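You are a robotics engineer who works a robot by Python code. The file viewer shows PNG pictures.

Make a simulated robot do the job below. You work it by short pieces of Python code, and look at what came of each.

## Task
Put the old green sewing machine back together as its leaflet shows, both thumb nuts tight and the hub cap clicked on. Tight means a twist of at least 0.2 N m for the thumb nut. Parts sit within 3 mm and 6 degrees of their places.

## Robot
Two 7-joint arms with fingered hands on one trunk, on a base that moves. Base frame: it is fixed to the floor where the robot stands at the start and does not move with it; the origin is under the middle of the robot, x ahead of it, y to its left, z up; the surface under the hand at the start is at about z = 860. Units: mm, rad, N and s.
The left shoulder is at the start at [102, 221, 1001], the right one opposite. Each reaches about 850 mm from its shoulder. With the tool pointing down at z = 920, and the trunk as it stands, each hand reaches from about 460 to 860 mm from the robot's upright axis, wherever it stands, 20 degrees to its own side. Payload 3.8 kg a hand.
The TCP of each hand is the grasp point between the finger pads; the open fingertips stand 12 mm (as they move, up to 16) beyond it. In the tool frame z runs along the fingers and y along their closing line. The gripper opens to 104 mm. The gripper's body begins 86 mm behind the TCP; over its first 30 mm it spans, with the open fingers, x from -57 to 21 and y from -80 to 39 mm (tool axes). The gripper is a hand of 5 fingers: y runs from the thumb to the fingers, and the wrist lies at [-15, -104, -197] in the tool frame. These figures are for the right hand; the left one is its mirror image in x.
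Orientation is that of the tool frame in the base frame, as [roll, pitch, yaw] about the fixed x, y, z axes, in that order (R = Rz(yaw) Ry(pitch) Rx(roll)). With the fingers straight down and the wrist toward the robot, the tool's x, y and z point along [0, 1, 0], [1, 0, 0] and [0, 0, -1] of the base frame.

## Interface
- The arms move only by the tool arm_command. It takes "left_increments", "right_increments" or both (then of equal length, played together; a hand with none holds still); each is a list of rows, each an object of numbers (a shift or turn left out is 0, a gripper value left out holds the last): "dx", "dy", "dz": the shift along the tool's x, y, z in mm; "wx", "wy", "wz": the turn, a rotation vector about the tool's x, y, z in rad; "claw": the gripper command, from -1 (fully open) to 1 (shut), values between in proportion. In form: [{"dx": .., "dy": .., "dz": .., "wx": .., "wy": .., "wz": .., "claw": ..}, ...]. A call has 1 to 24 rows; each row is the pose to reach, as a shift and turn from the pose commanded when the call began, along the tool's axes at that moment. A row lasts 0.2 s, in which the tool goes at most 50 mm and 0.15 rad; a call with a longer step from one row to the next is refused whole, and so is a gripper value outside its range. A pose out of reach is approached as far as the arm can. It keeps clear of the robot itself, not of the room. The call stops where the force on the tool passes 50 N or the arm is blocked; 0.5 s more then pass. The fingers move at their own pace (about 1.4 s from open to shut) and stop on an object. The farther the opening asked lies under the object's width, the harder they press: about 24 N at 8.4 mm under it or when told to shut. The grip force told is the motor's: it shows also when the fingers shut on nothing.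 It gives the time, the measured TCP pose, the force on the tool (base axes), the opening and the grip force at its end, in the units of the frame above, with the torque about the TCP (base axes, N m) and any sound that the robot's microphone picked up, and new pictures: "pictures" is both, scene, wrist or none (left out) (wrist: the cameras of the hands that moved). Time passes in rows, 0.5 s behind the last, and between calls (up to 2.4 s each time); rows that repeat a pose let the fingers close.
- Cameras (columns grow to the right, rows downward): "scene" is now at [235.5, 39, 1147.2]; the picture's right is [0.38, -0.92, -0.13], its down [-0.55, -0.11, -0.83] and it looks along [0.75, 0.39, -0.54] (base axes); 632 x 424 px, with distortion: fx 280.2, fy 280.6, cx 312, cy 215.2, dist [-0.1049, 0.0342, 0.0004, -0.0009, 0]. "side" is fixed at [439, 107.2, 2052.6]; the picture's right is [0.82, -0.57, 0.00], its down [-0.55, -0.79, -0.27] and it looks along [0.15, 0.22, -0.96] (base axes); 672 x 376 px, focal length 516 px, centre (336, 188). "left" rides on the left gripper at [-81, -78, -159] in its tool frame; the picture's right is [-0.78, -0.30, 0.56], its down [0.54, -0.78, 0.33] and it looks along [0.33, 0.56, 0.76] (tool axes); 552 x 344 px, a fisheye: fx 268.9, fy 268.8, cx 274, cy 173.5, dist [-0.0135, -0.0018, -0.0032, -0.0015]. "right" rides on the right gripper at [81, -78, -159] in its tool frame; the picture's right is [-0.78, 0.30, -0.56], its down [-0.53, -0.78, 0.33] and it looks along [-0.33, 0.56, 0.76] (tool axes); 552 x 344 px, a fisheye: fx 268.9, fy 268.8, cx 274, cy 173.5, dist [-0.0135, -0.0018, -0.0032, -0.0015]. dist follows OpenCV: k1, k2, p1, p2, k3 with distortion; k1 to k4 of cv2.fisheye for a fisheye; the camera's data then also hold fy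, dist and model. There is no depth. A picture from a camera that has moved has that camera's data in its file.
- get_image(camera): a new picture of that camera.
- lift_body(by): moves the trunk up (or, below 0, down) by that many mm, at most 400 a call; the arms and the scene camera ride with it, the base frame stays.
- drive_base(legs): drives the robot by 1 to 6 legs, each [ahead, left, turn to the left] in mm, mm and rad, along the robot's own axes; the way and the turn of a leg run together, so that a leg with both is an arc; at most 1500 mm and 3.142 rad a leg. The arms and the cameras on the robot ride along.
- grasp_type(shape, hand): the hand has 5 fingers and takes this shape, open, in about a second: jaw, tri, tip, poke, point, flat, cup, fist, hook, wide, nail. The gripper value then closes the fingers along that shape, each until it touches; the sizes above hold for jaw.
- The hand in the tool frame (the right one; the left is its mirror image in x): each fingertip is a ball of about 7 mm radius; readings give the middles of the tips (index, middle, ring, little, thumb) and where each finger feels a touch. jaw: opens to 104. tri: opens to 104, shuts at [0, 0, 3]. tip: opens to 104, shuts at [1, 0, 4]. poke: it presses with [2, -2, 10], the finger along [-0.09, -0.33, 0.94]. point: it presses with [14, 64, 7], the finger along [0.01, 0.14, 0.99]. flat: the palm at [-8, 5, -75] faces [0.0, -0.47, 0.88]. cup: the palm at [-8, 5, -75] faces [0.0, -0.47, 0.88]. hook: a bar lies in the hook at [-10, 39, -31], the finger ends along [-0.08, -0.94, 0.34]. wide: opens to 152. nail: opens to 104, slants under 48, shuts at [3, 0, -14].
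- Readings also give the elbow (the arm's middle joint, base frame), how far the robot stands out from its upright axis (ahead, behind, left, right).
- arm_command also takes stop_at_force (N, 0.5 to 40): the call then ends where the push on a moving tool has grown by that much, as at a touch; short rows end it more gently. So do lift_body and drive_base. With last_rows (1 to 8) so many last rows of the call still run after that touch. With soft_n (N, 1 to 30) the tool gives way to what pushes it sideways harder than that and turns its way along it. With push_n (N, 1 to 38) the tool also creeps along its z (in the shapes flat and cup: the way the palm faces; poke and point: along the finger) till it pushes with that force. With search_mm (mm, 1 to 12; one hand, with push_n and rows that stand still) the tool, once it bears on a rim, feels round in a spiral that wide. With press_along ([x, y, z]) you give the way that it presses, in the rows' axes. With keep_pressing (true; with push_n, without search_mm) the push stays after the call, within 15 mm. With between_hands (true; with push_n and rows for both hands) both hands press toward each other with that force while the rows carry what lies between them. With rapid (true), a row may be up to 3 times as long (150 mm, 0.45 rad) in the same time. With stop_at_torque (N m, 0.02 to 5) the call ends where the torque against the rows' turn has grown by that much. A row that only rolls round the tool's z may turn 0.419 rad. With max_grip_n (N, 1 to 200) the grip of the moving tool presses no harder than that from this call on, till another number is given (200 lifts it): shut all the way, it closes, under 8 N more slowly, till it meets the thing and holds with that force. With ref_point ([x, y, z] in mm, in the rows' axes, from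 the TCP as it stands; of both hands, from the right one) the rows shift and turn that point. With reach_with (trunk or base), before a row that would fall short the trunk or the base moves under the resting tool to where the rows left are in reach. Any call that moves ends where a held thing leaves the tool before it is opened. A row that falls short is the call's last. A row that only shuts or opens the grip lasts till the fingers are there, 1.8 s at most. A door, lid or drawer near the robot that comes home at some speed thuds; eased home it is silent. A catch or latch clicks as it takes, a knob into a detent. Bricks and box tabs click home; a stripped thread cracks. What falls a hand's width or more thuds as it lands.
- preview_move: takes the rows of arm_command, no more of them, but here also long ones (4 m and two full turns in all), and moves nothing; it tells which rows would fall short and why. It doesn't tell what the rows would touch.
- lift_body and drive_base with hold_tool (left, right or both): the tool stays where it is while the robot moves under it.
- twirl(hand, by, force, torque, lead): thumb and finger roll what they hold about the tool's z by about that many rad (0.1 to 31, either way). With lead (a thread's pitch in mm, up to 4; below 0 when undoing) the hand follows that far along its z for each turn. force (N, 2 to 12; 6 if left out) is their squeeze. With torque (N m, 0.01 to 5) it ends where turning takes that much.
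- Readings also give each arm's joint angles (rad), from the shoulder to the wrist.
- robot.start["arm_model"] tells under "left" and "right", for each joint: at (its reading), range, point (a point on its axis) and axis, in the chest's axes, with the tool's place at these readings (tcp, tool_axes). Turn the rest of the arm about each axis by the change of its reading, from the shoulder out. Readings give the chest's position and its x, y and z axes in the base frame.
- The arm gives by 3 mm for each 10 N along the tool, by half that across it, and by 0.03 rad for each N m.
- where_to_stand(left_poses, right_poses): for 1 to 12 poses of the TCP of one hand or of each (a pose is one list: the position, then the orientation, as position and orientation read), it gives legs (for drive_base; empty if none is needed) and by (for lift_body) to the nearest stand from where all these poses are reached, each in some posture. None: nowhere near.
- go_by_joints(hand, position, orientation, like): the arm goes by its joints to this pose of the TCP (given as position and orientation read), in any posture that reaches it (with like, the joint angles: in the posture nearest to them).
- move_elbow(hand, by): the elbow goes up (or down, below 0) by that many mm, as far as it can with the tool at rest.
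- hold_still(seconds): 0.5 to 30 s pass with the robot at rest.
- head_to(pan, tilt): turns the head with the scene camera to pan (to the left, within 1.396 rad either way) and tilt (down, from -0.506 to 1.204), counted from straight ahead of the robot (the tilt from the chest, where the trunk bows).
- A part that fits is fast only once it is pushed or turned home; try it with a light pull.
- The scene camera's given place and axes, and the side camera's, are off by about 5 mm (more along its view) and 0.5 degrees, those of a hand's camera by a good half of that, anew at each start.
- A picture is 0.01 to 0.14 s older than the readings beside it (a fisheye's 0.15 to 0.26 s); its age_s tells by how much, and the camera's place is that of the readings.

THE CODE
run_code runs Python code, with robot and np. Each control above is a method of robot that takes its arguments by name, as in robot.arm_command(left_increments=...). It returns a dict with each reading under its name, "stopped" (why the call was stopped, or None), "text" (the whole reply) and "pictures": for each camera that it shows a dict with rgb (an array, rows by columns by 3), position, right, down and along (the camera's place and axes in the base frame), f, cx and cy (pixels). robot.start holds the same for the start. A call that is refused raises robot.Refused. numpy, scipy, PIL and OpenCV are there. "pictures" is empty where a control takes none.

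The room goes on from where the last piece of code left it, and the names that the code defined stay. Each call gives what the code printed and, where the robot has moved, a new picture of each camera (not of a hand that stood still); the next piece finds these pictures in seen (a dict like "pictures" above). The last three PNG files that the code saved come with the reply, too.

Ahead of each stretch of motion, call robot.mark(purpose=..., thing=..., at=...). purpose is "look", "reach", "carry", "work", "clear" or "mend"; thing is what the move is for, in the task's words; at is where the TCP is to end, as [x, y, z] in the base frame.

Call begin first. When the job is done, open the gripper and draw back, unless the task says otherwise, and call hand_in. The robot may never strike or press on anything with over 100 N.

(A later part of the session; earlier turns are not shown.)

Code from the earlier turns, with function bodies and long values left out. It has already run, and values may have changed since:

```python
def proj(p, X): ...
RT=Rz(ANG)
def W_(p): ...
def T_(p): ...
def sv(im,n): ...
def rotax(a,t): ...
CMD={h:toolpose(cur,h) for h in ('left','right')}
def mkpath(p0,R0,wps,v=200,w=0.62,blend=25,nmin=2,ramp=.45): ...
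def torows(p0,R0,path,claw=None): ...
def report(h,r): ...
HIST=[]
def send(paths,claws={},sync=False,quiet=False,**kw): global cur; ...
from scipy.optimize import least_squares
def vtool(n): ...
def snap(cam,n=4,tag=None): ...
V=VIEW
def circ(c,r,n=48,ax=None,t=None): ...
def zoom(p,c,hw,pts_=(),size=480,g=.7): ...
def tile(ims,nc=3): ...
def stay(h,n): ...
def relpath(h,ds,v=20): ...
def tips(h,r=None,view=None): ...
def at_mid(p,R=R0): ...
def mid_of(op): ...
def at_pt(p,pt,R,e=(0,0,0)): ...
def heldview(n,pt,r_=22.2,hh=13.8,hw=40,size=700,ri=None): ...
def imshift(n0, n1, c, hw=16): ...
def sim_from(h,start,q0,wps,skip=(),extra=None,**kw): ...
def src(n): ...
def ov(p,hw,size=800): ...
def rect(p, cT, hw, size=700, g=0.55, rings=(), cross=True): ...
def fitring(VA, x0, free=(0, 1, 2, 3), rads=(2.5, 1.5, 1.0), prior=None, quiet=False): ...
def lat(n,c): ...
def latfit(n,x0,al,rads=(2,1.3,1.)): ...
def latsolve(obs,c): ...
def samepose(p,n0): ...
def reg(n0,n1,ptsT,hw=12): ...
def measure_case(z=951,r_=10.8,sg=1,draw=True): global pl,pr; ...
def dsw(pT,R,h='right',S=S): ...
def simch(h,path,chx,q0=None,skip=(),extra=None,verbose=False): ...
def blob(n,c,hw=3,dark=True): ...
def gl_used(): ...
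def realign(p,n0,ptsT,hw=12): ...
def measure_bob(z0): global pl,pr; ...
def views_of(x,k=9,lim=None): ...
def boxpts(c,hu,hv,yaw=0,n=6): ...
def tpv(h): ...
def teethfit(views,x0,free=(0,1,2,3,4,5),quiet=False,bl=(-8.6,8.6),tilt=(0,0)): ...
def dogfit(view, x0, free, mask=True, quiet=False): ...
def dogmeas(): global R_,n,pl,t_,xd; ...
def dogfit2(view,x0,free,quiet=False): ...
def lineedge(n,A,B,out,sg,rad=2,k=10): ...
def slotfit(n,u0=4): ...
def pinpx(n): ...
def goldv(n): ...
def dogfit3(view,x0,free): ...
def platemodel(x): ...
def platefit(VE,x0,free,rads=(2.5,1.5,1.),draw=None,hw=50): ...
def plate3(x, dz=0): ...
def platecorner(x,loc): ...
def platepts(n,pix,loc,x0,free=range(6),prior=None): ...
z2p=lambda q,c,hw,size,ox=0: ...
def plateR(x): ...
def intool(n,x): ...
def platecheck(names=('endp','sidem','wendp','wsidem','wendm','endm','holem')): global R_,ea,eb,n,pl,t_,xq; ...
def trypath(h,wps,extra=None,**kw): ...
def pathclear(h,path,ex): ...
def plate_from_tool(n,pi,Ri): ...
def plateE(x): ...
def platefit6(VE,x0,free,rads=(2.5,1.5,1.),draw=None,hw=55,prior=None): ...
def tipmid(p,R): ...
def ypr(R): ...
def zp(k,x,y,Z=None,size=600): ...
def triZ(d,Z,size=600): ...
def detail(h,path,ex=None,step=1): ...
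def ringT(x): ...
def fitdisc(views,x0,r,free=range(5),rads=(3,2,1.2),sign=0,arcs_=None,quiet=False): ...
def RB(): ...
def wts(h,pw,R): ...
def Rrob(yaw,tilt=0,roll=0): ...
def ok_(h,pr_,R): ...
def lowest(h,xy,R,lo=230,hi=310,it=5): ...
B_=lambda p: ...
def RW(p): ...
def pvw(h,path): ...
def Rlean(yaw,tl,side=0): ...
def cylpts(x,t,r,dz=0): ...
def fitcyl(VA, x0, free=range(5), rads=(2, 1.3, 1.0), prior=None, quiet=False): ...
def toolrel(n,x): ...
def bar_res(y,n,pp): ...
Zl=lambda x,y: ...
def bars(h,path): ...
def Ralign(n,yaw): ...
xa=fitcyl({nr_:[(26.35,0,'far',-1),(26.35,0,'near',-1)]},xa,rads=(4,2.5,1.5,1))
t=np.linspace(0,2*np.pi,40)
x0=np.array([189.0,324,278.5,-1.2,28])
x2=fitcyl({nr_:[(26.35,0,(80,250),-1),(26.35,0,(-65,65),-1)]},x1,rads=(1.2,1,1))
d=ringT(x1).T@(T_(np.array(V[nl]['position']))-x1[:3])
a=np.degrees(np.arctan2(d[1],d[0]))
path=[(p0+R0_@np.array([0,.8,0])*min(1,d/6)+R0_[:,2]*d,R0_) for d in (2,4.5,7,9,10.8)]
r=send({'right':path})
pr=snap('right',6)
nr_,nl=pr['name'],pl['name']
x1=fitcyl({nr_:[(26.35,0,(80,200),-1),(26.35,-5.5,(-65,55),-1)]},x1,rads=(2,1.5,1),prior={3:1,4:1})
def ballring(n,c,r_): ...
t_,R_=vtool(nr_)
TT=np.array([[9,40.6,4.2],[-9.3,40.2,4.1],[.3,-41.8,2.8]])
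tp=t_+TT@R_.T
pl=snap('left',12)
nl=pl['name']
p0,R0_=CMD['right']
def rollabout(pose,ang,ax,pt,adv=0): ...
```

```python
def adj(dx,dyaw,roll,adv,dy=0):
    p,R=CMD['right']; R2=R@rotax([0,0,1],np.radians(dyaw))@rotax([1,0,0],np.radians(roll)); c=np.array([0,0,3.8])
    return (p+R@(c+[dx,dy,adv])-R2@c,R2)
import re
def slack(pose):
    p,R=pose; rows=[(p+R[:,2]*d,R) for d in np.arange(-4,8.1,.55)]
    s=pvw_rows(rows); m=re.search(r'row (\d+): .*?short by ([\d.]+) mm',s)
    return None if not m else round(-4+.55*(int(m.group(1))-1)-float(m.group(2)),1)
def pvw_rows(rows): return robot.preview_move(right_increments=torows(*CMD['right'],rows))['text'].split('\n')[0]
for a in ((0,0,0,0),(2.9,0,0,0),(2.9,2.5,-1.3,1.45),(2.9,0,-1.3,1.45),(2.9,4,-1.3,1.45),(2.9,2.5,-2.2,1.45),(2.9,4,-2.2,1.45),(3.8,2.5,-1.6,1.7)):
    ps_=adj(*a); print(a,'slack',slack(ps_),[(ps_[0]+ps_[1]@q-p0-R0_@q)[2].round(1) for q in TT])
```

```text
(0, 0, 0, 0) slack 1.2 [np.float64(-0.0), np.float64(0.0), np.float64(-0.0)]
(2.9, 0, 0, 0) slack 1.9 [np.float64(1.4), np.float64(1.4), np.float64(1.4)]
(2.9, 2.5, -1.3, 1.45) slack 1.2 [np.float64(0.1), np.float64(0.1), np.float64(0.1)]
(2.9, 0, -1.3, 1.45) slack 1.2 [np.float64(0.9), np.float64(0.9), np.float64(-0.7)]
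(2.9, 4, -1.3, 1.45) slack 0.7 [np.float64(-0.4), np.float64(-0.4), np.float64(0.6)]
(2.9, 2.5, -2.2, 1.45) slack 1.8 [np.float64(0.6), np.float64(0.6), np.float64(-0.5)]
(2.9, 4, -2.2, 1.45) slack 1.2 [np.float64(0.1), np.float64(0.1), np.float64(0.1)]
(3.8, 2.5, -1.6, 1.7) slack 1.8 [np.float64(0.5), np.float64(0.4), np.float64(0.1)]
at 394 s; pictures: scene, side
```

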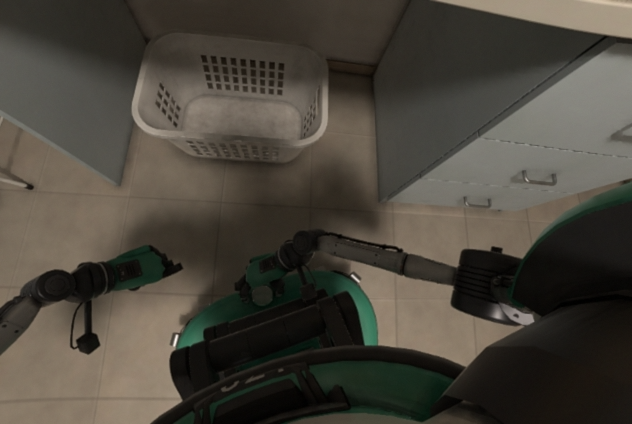

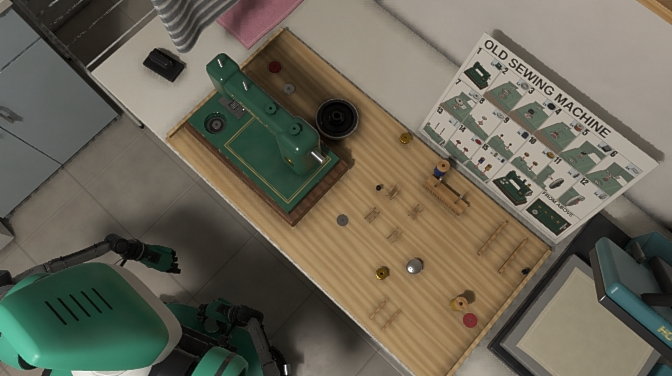

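```python
ps_=adj(2.3,1.5,-2.0,2.1,dy=-.3); print(slack(ps_))
path=mkpath(*CMD['right'],[ps_],v=10,w=.1,ramp=.2)
r=send({'right':path})
if not r['stopped']: CMD['right']=path[-1]
pr=snap('right',6); pl=snap('left',8); nr_,nl=pr['name'],pl['name']
x1=fitcyl({nr_:[(26.35,0,(80,200),-1),(26.35,-5.5,(-65,55),-1)]},x1,rads=(2,1.5,1),prior={3:1,4:1}); print(toolrel(nr_,x1))
t_,R_=vtool(nr_); tp=t_+TT@R_.T
print([(ringT(x1).T@(T_(a)-x1[:3])).round(1) for a in tp])
sv(np.hstack([zoom(V[k],proj(V[k],W_(x1[:3])),hw,[cylpts(x1,t,26.35),ballring(k,tp[0],6.8),ballring(k,tp[1],6.8),ballring(k,tp[2],7.5)],900,.55) for k,hw in ((nr_,68),(nl,36))]),'cov1.png')
```

```text
0.7
right t=394.6 T [188.97 323.36 278.1 ] yaw 95.2 z [-0.48  0.   -0.88] F [ 0.59 -0.55  0.3 ] Tq [ 0.02 -0.05  0.  ] open 68.1 grip 0.0 stop: None | cmd-meas [-0.31  1.76  1.86] 0.9
    {"right joints allow a turn about the tool's z of": [0.0, 0.0]}
view R232
view L233
[189.58 323.92 277.54  -0.46  27.1 ] n 37 med 0.08 [-0.06, -0.01]
(array([-2.32, -0.3 ,  0.05]), array([ 0.02,  0.01, -1.  ]))
[array([-15.7,  39.5,  -3.4]), array([ 2.5, 41. , -3.8]), array([  1.7, -41.5,  -3.1])]
at 395 s; pictures: scene, side, cov1.png
```

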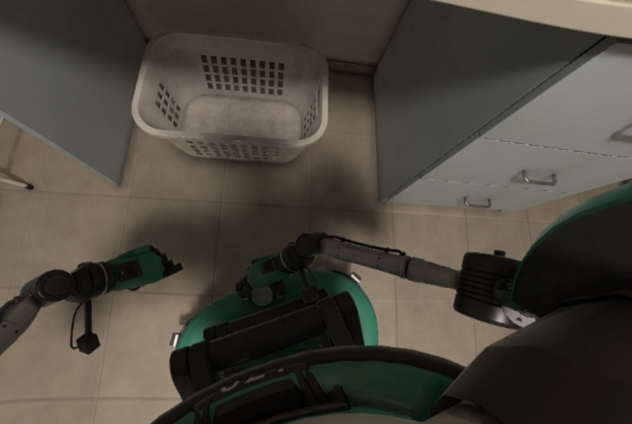

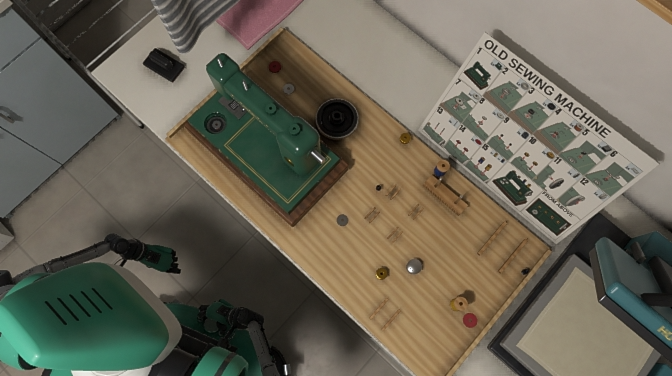

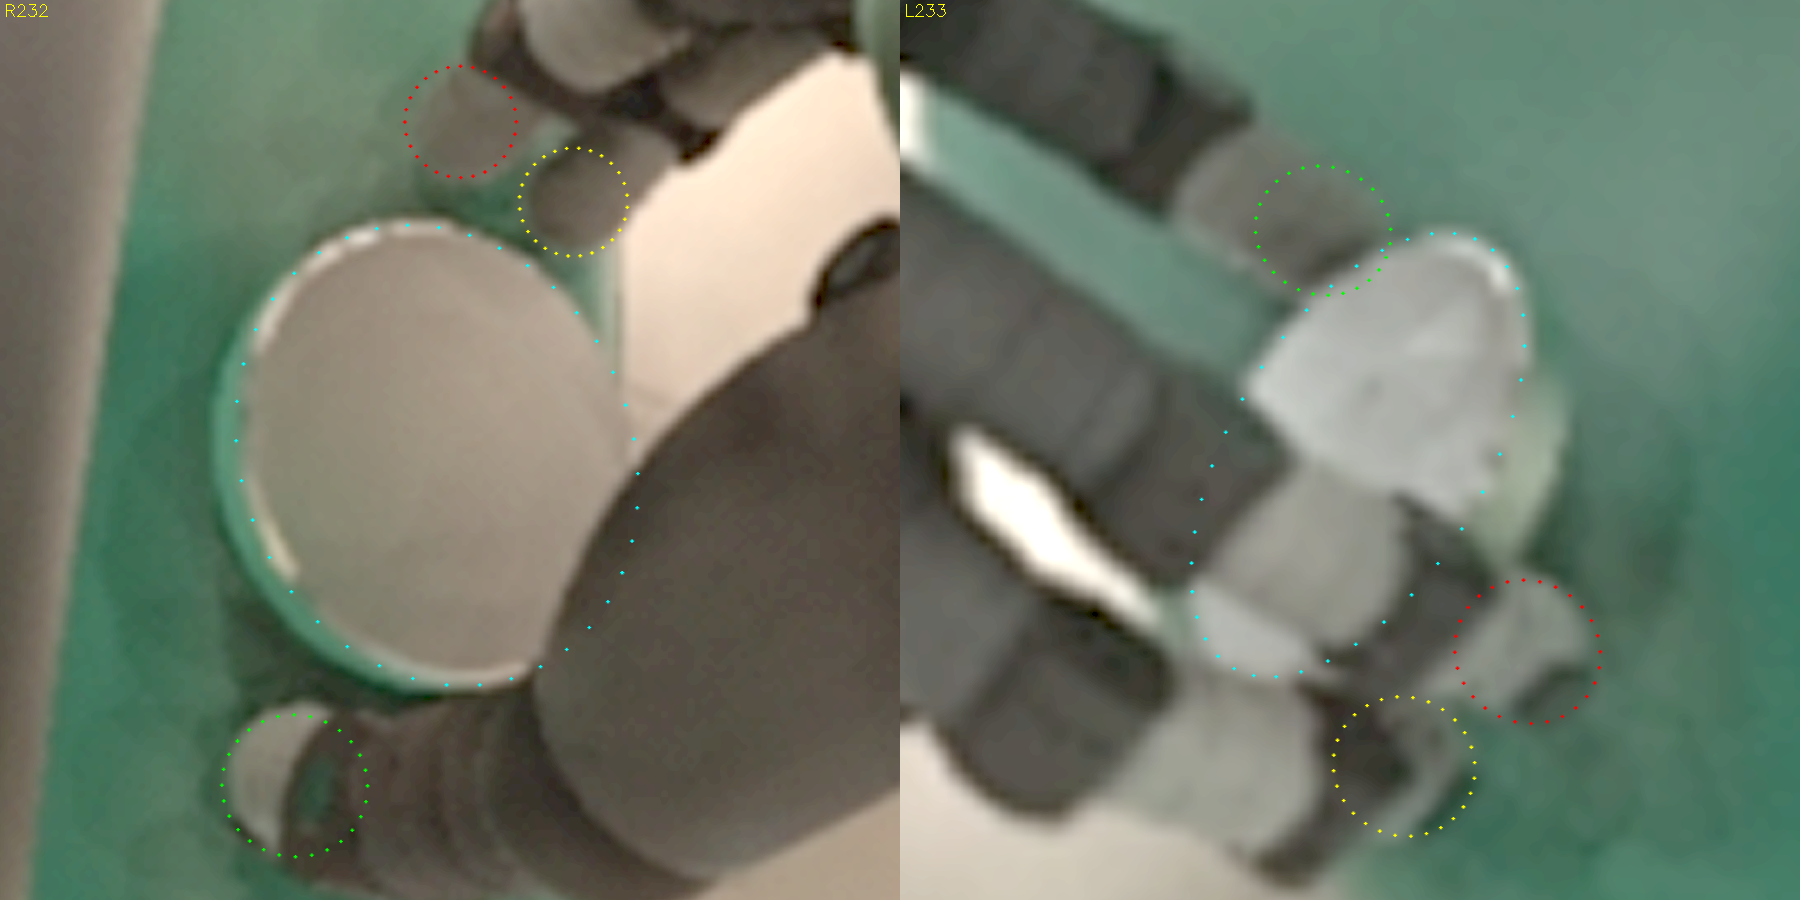

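```python
r=send({'right':stay('right',2)},{'right':1},max_grip_n=6)
pr=snap('right',6); pl=snap('left',6); nr_,nl=pr['name'],pl['name']
x2=fitcyl({nr_:[(26.35,0,(80,150),-1),(26.35,-5.5,(-55,55),-1)]},x1,rads=(2.5,1.5,1),prior={3:1,4:1}); print(toolrel(nr_,x2)); print(r['right_fingertips'])
sv(np.hstack([zoom(V[k],proj(V[k],W_(x1[:3])),hw,[cylpts(x2,t,26.35)],900,.55) for k,hw in ((nr_,68),(nl,36))]),'cov1.png')
```

```text
right t=396.5 T [189.24 323.19 278.3 ] yaw 95.1 z [-0.48  0.   -0.88] F [-0.33 -0.54  0.9 ] Tq [ 0.01 -0.02 -0.01] open 22.0 grip 0.0 stop: None | cmd-meas [-0.58  1.93  1.66] 0.92
    {'left_mean force': [0.11, -0.26, 0.11], 'right_mean force': [-0.02, -0.06, 0.53], 'right_touch': [[11.1, 21.8, -6.4], None, None, None, [-0.8, -18.4, 8.8]], "right joints allow a turn about the tool's z of": [0.0, -0.175]}
view R234
view L235
[189.42 321.61 280.93  -0.33  26.78] n 13 med 0.08 [-0.02, 0.01]
(array([ 0.09, -1.95, -2.55]), array([ 0.03,  0.01, -1.  ]))
[[9.1, 22.3, 3.9], [-9.3, 13.6, 4.1], [-24.2, -7.2, -55.2], [-37.2, -7.3, -61.2], [1.2, -23.7, 3.7]]
at 397 s; pictures: scene, right, side, cov1.png
```

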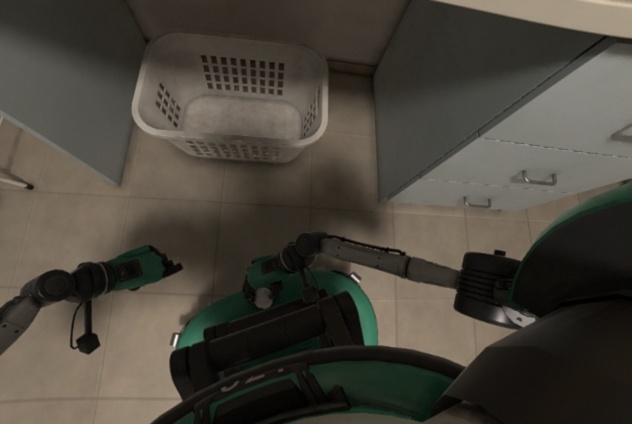

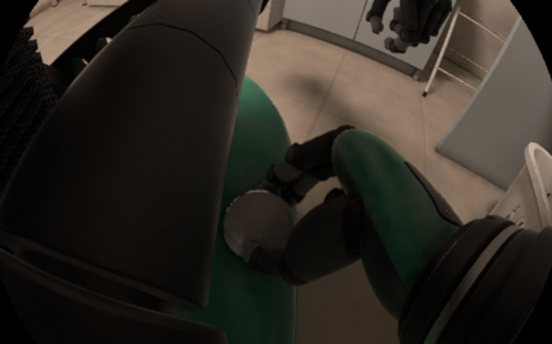

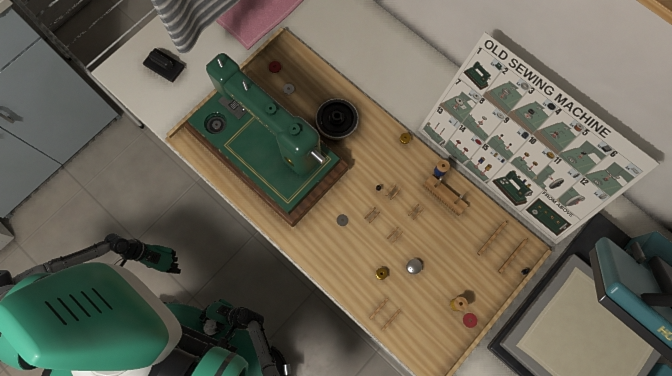

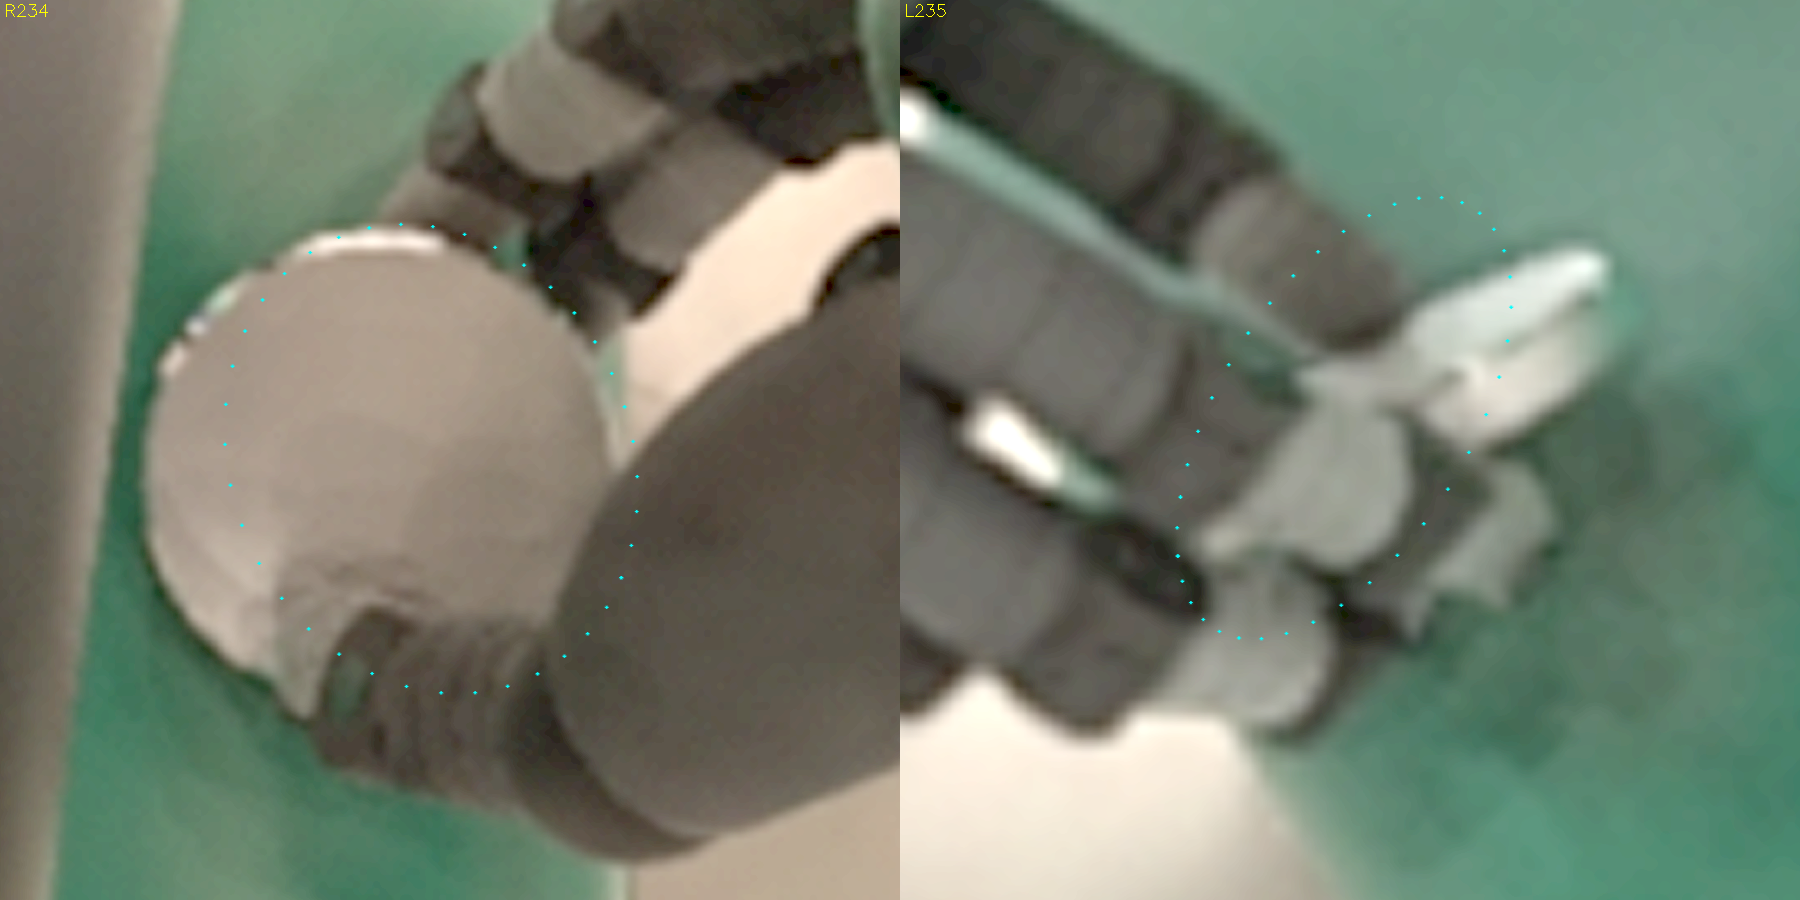

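```python
r=robot.hold_still(seconds=.5); cur=r; HIST.append(r); report('right',r); print(r['right_fingertips'])
pr=snap('right',6); pl=snap('left',6); ps=snap('scene',6); nr_,nl,ns=pr['name'],pl['name'],ps['name']
sv(np.hstack([zoom(V[k],proj(V[k],W_(x1[:3])),hw,[],700,.55) for k,hw in ((nr_,68),(nl,40),(ns,25))]),'cov1.png')
```

```text
right t=397.0 T [189.19 323.41 278.2 ] yaw 95.1 z [-0.48  0.   -0.88] F [-0.39  0.09  1.  ] Tq [-0.01  0.    0.03] open 19.6 grip 5.6 stop: None | cmd-meas [-0.53  1.71  1.76] 0.92
    {'left_mean force': [-0.16, -0.21, 0.07], 'right_mean force': [-0.24, -0.22, 0.48], 'right_touch': [None, [-5.9, 15.9, -13.1], None, None, [-1.7, -18.7, 7.9]]}
[[8.8, 22.6, 4.1], [-8.7, 6.0, 4.2], [-24.2, -7.2, -55.2], [-37.2, -7.3, -61.2], [0.5, -23.1, 3.3]]
view R236
view L237
view S238
at 397 s; pictures: scene, side
```

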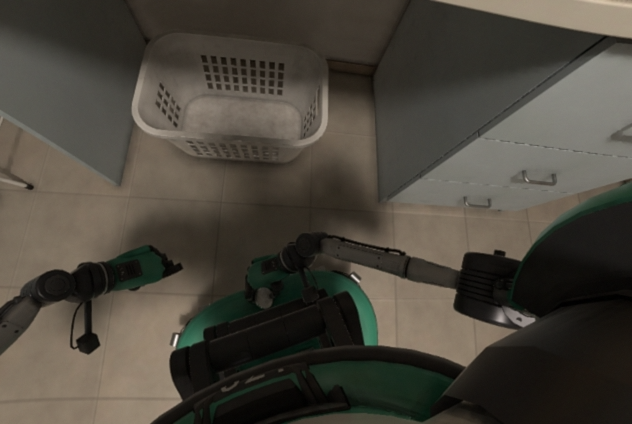

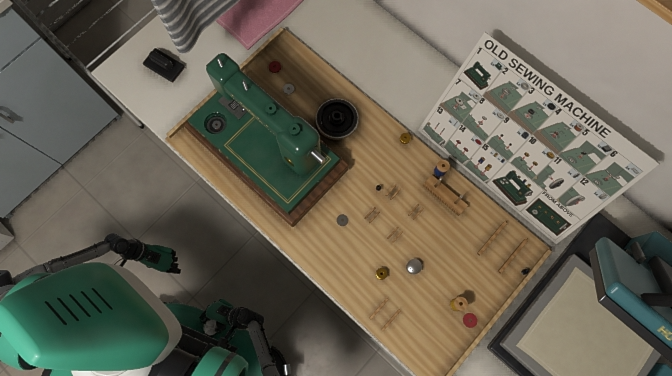

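```python
sv(np.hstack([zoom(V[k],proj(V[k],W_(x1[:3])),hw,[],700,.55) for k,hw in ((nr_,68),(nl,40),(ns,25))]),'cov3.png'); print(proj(V[nr_],W_(x1[:3])),proj(V[nl],W_(x1[:3])))
```

```text
[269.2  222.47] [341.12  47.18]
at 397 s; pictures: none, as the robot has not moved
```

```python
sv(tile([zoom(V[k],proj(V[k],W_(x1[:3])),hw,[],800,.55) for k,hw in ((nr_,68),(nl,40),(ns,25))],2),'cov3.png')
```

```text
at 397 s; pictures: cov3.png
```

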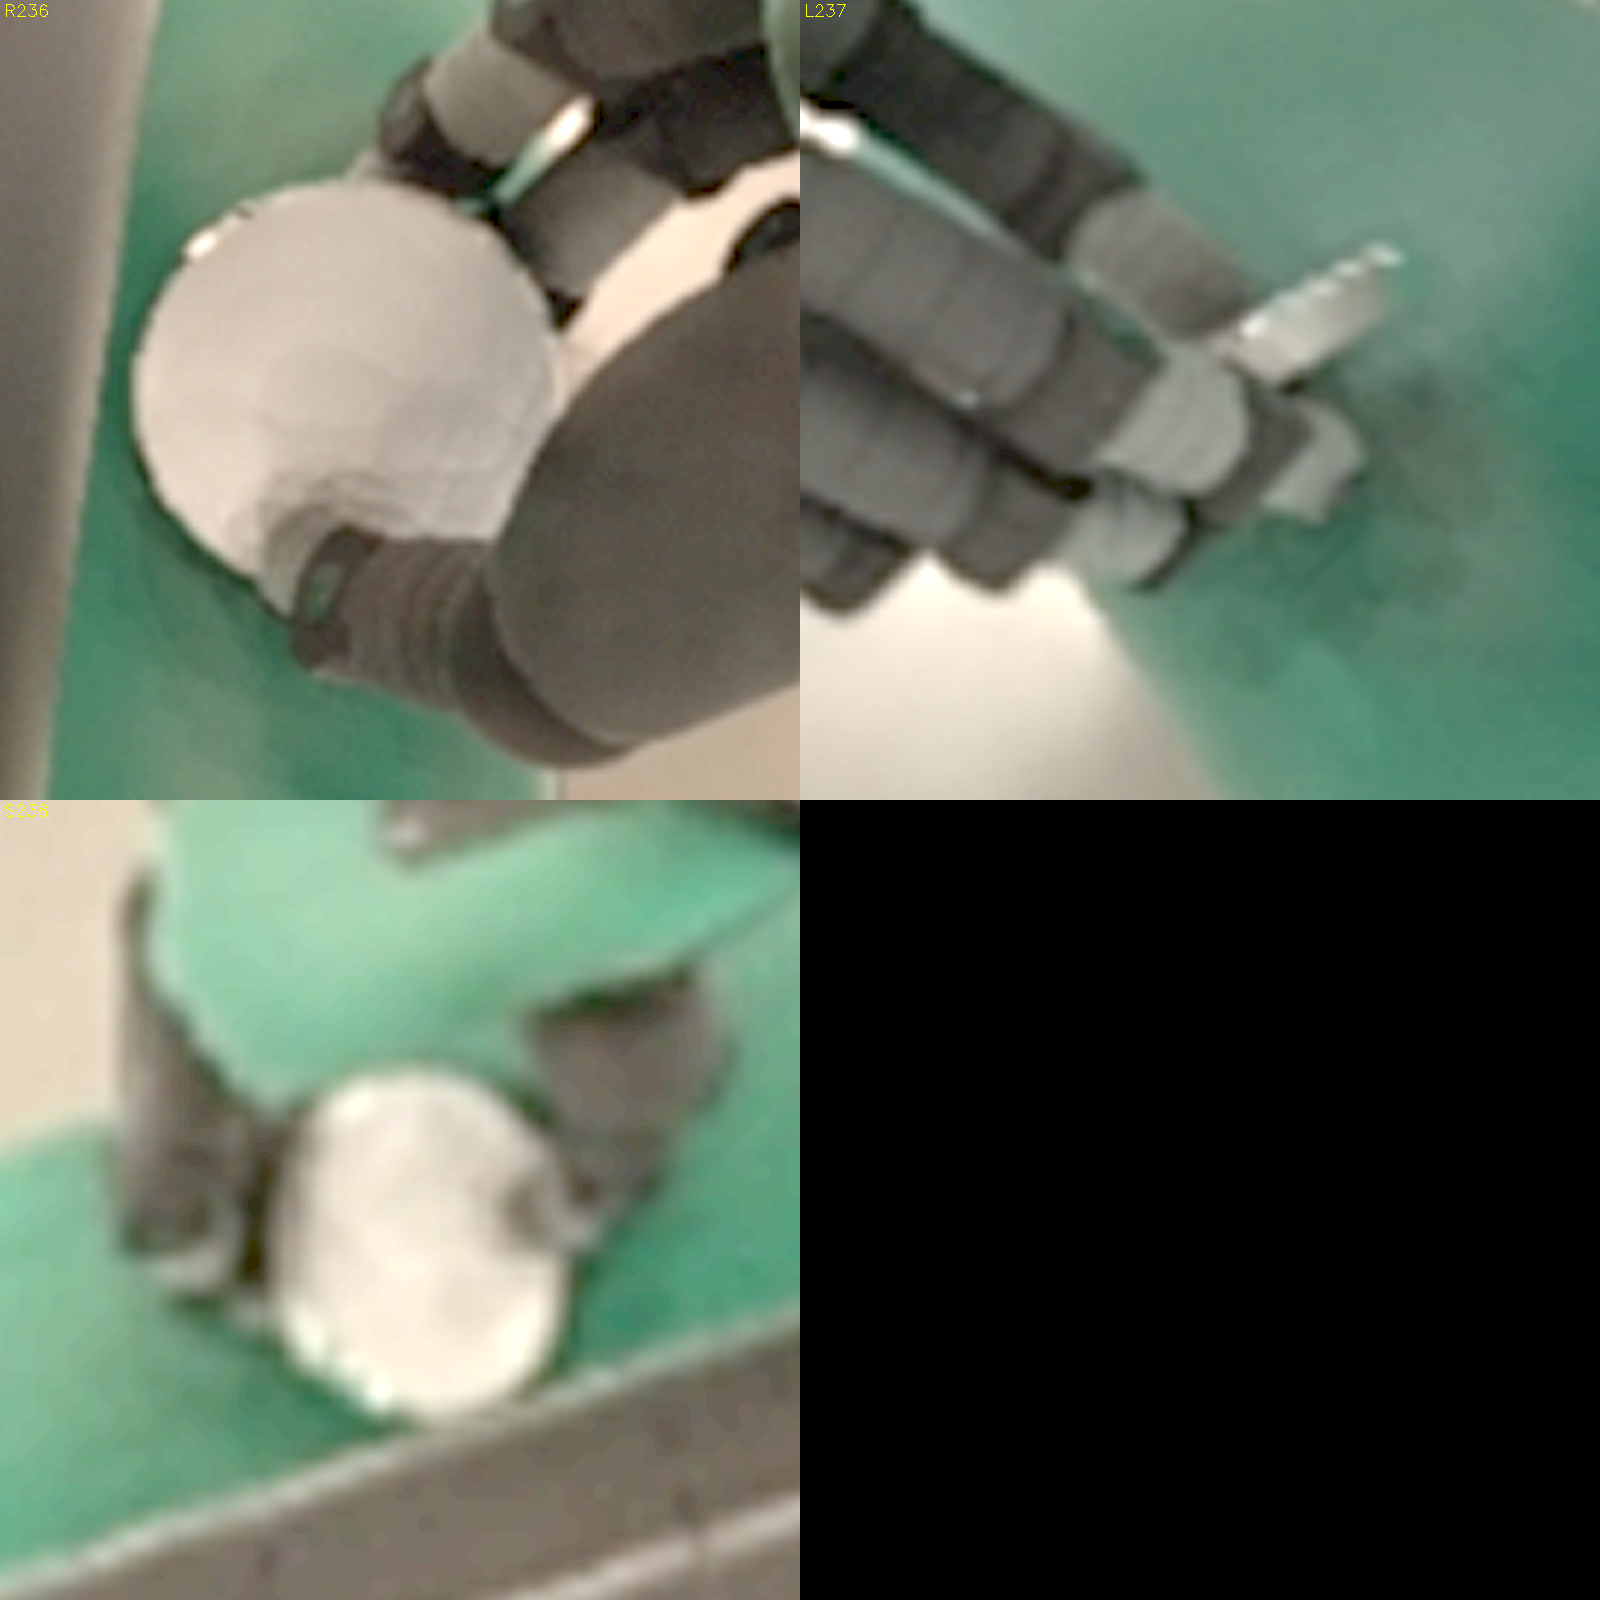

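```python
t_,R_=vtool(nr_)
def x_from_tool(n,c,nrm):
    t_,R_=vtool(n); nT=RT.T@R_@(np.array(nrm,float)/np.linalg.norm(nrm)); return np.r_[T_(t_+R_@np.array(c,float)),np.degrees(np.arctan2(-nT[1],nT[2])),np.degrees(np.arcsin(nT[0]))]
c0=proj(V[nr_],W_(x1[:3])); Zr=lambda x,y:c0-68+np.array([x,y])*136/800
pp=np.array([Zr(*q) for q in [(133,390),(160,290),(250,210),(350,178),(450,200),(520,265),(558,370),(160,490),(230,570)]])
def res(x):
    P=proj(V[nr_],cylpts(x,np.linspace(0,2*np.pi,720),26.35)); e=[np.linalg.norm(P-q,axis=1).min() for q in pp]
    th=T_(t_+R_@np.array([.5,-23.1,3.3])); return np.r_[e,((ringT(x).T@(th-x[:3]))[2]-7.2)*.5]
for n0 in ((.3,-.65,-.68),(.1,-.7,-.7),(.4,-.5,-.75)):
    so=least_squares(res,x_from_tool(nr_,[3,-6,1],n0),diff_step=1e-4,x_scale=[1,1,1,2,2]); x3=so.x; print(x3.round(1),so.fun.round(1),toolrel(nr_,x3))
lowz=min(cylpts(x3,t,26.35,-5.5)[:,2]); print('lowest rim',lowz,'knob',cylpts(x3,t,5.2,-16.5)[:,2].min())
sv(tile([zoom(V[k],proj(V[k],W_(x1[:3])),hw,[cylpts(x3,t,26.35),cylpts(x3,t,26.35,-5.5),cylpts(x3,t,5.2,-16.5)],800,.55) for k,hw in ((nr_,68),(nl,40),(ns,25))],2),'cov3.png')
```

```text
[184.1 320.2 281.2  33.4  19. ] [ 0.2  0.4  0.7  0.2  0.5  0.1  0.2  0.3  0.6 -0.4] (array([ 5.06, -3.01, -0.34]), array([ 0.14, -0.51, -0.85]))
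[184.1 320.1 281.2  33.6  18.3] [ 0.2  0.3  0.7  0.3  0.6  0.1  0.1  0.3  0.5 -0.3] (array([ 5.05, -3.05, -0.3 ]), array([ 0.15, -0.51, -0.84]))
[184.1 319.8 282.   35.7  21. ] [ 0.1  0.4  0.5  0.3  0.4  0.3  0.2  0.5  0.6 -0.4] (array([ 5.4 , -3.37, -1.02]), array([ 0.1 , -0.54, -0.84]))
lowest rim 260.60445700090867 knob 266.06481881587155
at 397 s; pictures: cov3.png
```

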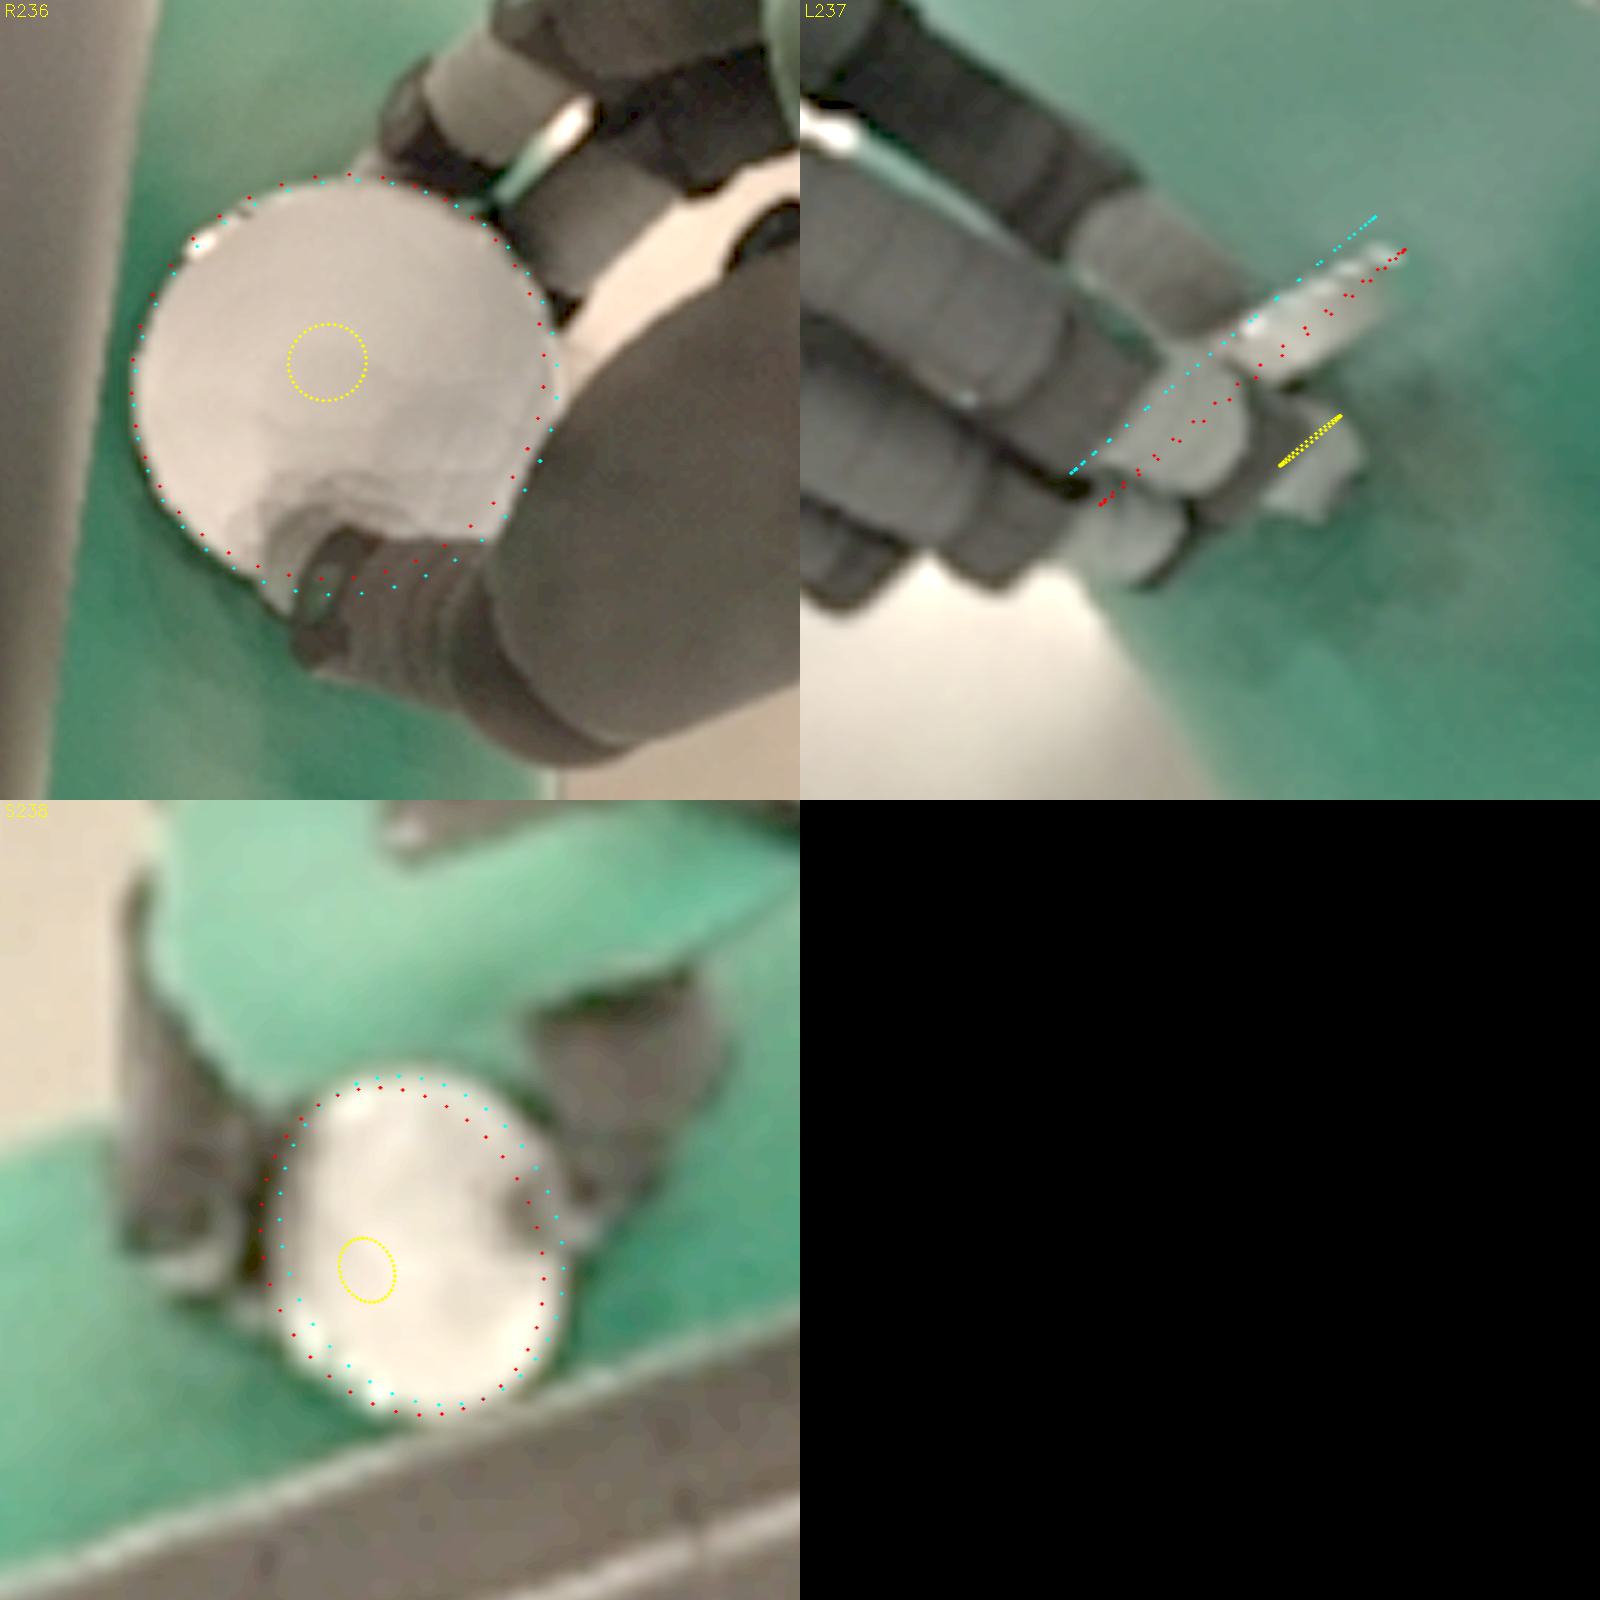

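```python
path=relpath('right',[(3,-6.5,7.5)],v=8)
r=send({'right':path+[path[-1]]*2},{'right':1},max_grip_n=6)
if not r['stopped']: CMD['right']=path[-1]
print(r['right_fingertips'])
def three(tag):
    global nr_,nl,ns
    nr_,nl,ns=[snap(c,4)['name'] for c in ('right','left','scene')]; c=cur['right_position']
    sv(tile([zoom(V[k],proj(V[k],np.array(c)),hw,[],600,.55) for k,hw in ((nr_,68),(nl,40),(ns,25))],3),tag)
three('cov3.png')
```

```text
right t=399.5 T [191.13 317.53 287.  ] yaw 95.1 z [-0.48  0.   -0.88] F [ 0.14 -0.75  0.6 ] Tq [-0.01  0.02  0.  ] open 8.5 grip 5.1 stop: None | cmd-meas [0.53 1.09 0.46] 0.77
    {'left_mean force': [0.29, 0.06, -0.05], 'right_mean force': [0.01, 0.22, 0.3], 'right_touch': [[6.7, 8.0, 5.7], [-8.0, -3.2, 2.0], None, None, [-1.6, -10.4, 4.8]], "right joints allow a turn about the tool's z of": [0.524, -2.269]}
[[9.3, 11.7, 2.5], [-10.0, 1.9, 4.3], [-25.0, -5.7, -63.7], [-37.1, -6.0, -69.9], [0.1, -14.5, 2.9]]
view R239
view L240
view S241
at 400 s; pictures: scene, right, side, cov3.png
```

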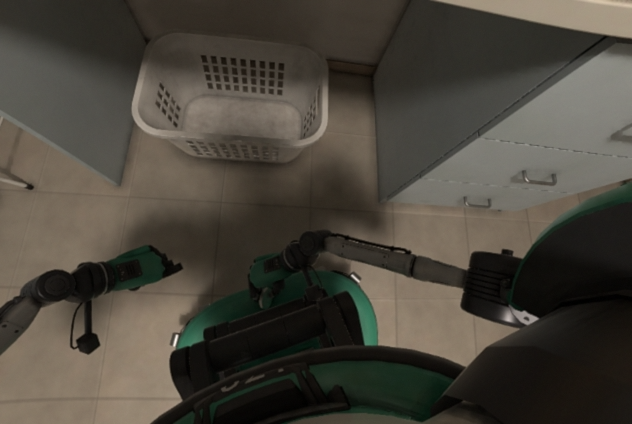

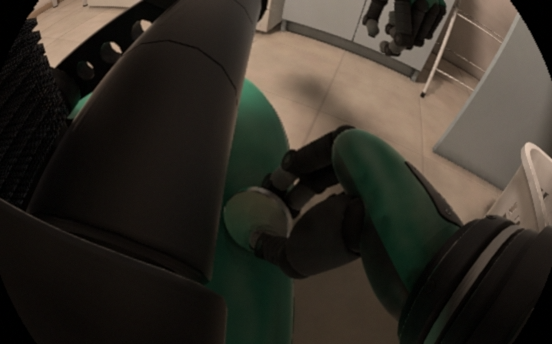

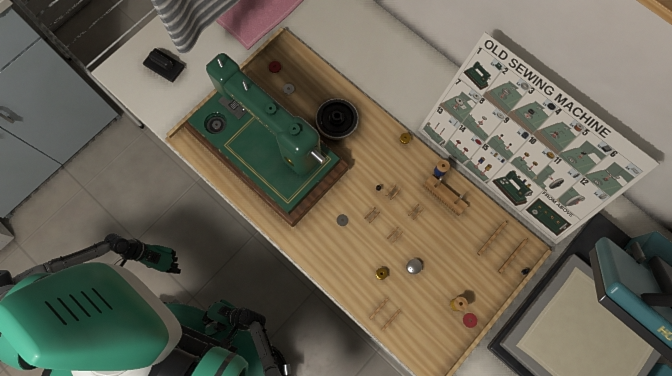

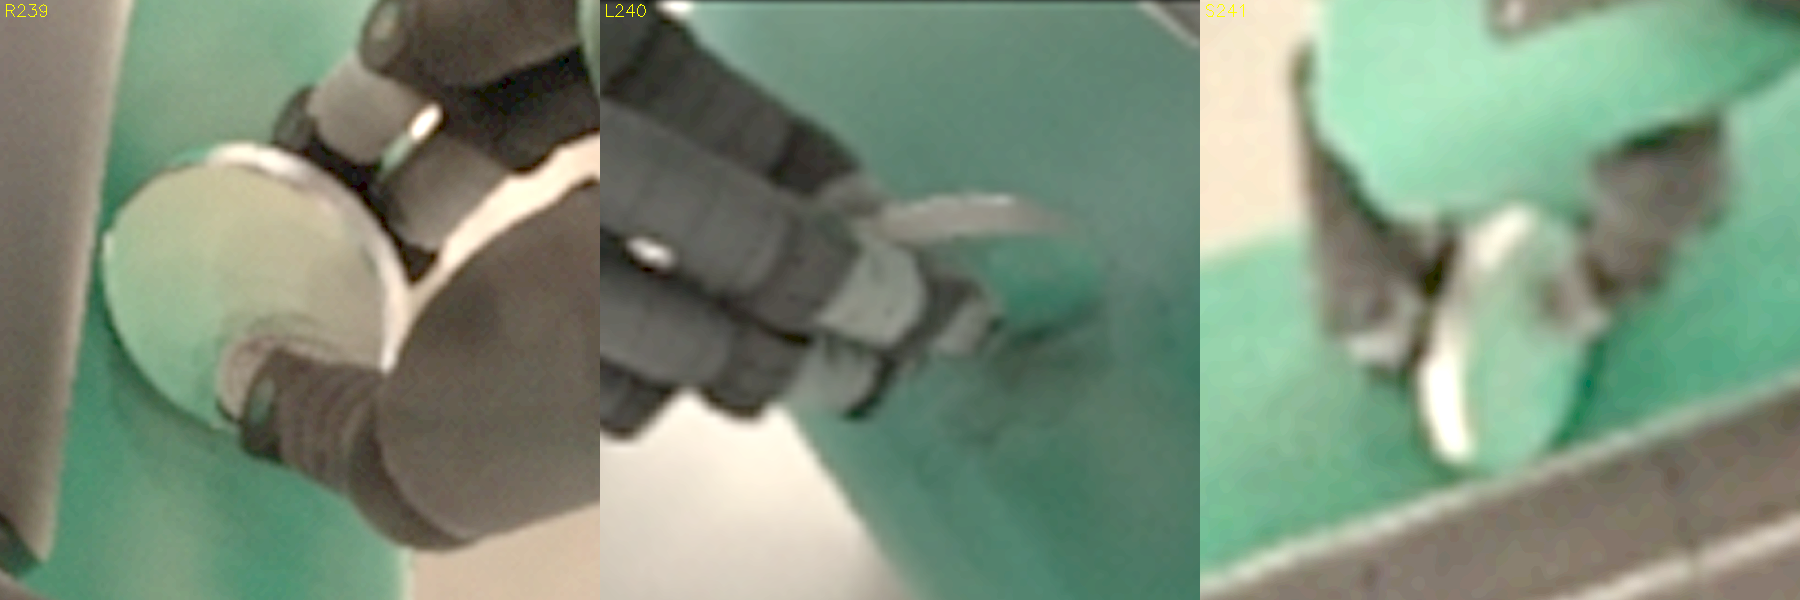

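```python
t_,R_=vtool(nr_)
def fit_pts(n,pp,x0,thumb=None,pp2=None):
    tt=np.linspace(0,2*np.pi,1440); t_,R_=vtool(n)
    def res(x):
        P=proj(V[n],cylpts(x,tt,26.35)); e=[np.linalg.norm(P-q,axis=1).min() for q in pp]
        if pp2 is not None: P=proj(V[n],cylpts(x,tt,26.35,-5.5)); e+=[np.linalg.norm(P-q,axis=1).min() for q in pp2]
        if thumb is not None: e.append(((ringT(x).T@(T_(t_+R_@np.array(thumb))-x[:3]))[2]-7.0)*.5)
        return np.array(e)
    so=least_squares(res,x0,diff_step=1e-4); print(so.x.round(1),so.fun.round(1),toolrel(n,so.x)); return so.x
c0=proj(V[nr_],np.array(cur['right_position'])); Zr=lambda x,y:c0-68+np.array([x,y])*136/600
pp=[Zr(*q) for q in [(107,270),(125,205),(165,172),(215,163),(280,180),(340,225),(378,285),(386,340),(130,345),(185,403)]]
pp2=[Zr(*q) for q in [(250,143),(320,165),(380,225),(405,285)]]
for n0 in ((.3,-.9,-.3),(.1,-.85,-.5)): x3=fit_pts(nr_,pp,x_from_tool(nr_,[6,-4,1],n0),[.1,-14.5,2.9],pp2)
print('lowest rim',min(cylpts(x3,t,26.35,-5.5)[:,2]))
print([(ringT(x3).T@(a-x3[:3])).round(1) for a in tips('right',view=nr_)[[0,1,4]]])
c=np.array(cur['right_position'])
sv(tile([zoom(V[k],proj(V[k],c),hw,[cylpts(x3,t,26.35),cylpts(x3,t,26.35,-5.5),cylpts(x3,t,5.2,-16)],600,.55) for k,hw in ((nr_,68),(nl,40),(ns,25))],3),'cov3.png')
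```

```text
[182.9 312.9 285.5  63.   -8. ] [ 0.2  0.4  0.8  0.9  1.   1.1  1.   1.4  0.5  0.1  1.1  2.1  1.6  1.1 -0.2] (array([ 6.78, -4.11,  4.9 ]), array([ 0.42, -0.84, -0.33]))
[182.9 312.8 285.6  63.   -8.2] [ 0.3  0.4  0.7  0.9  1.   1.   1.   1.4  0.5  0.1  1.1  2.1  1.6  1.1 -0.3] (array([ 6.83, -4.2 ,  4.77]), array([ 0.43, -0.84, -0.33]))
lowest rim 259.6417041004073
[array([ -4.2,  10.6, -11.6]), array([ 12.8,  -3. , -12.2]), array([ 8.7, -6.2,  6.4])]
at 400 s; pictures: cov3.png
```

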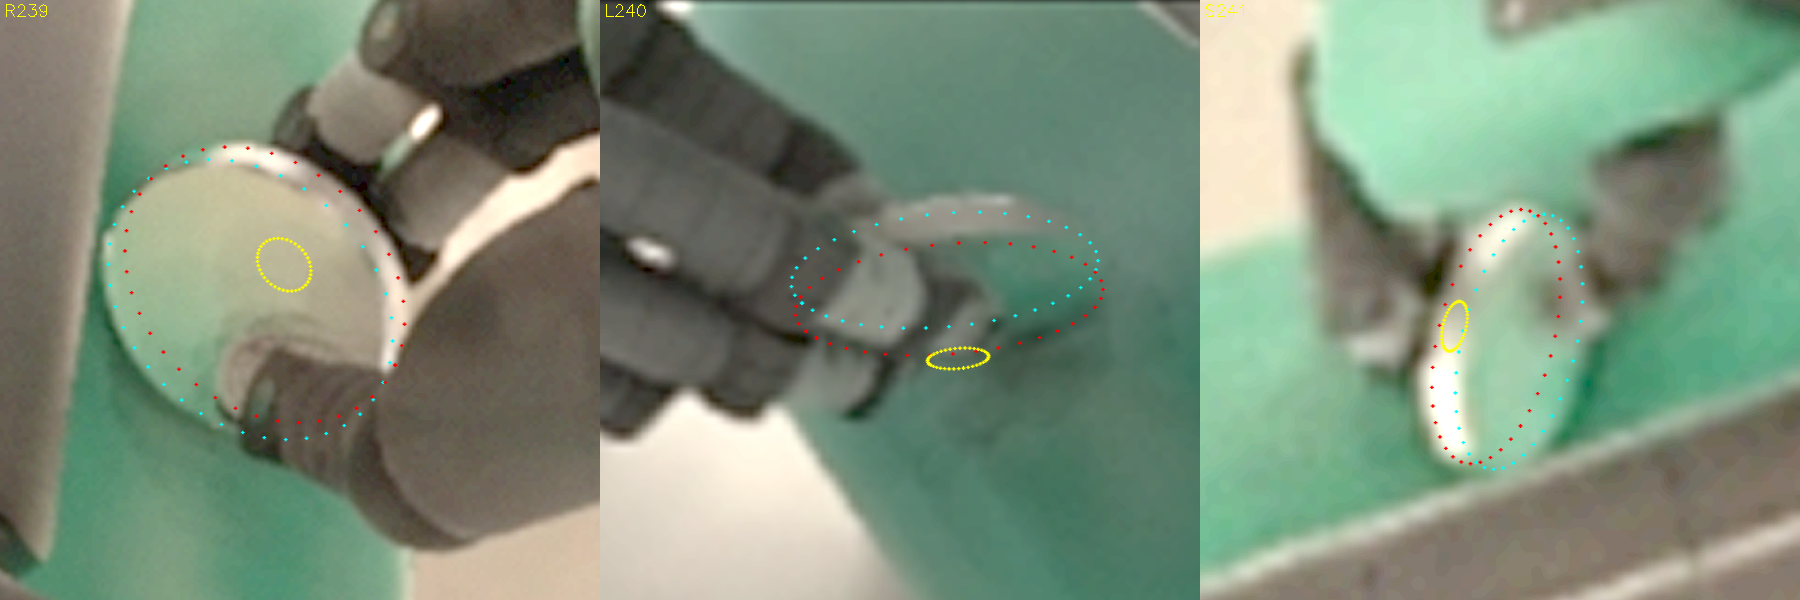

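```python
path=relpath('right',[(0,-4.5,5.5)],v=8)
r=send({'right':path+[path[-1]]*2},{'right':1},max_grip_n=6)
if not r['stopped']: CMD['right']=path[-1]
print(r['right_fingertips'])
three('cov3.png')
```

```text
right t=401.3 T [189.92 313.09 290.6 ] yaw 95.1 z [-0.48  0.   -0.88] F [ 0.35 -0.28 -0.5 ] Tq [ 0.02 -0.    0.03] open 5.0 grip 4.9 stop: None | cmd-meas [1.74 1.03 2.36] 0.86
    {'left_mean force': [0.38, 0.27, 0.44], 'right_mean force': [0.01, 0.25, -0.03], 'right_touch': [[5.8, 9.1, 8.1], [-5.3, -1.5, 3.8], None, None, [-1.6, -9.7, 4.8]], "right joints allow a turn about the tool's z of": [0.524, -2.443]}
[[9.3, 11.7, 3.0], [-8.4, 0.8, 3.6], [-25.0, -5.7, -63.7], [-35.5, -6.2, -68.9], [0.1, -14.5, 2.9]]
view R242
view L243
view S244
at 401 s; pictures: scene, right, side, cov3.png
```

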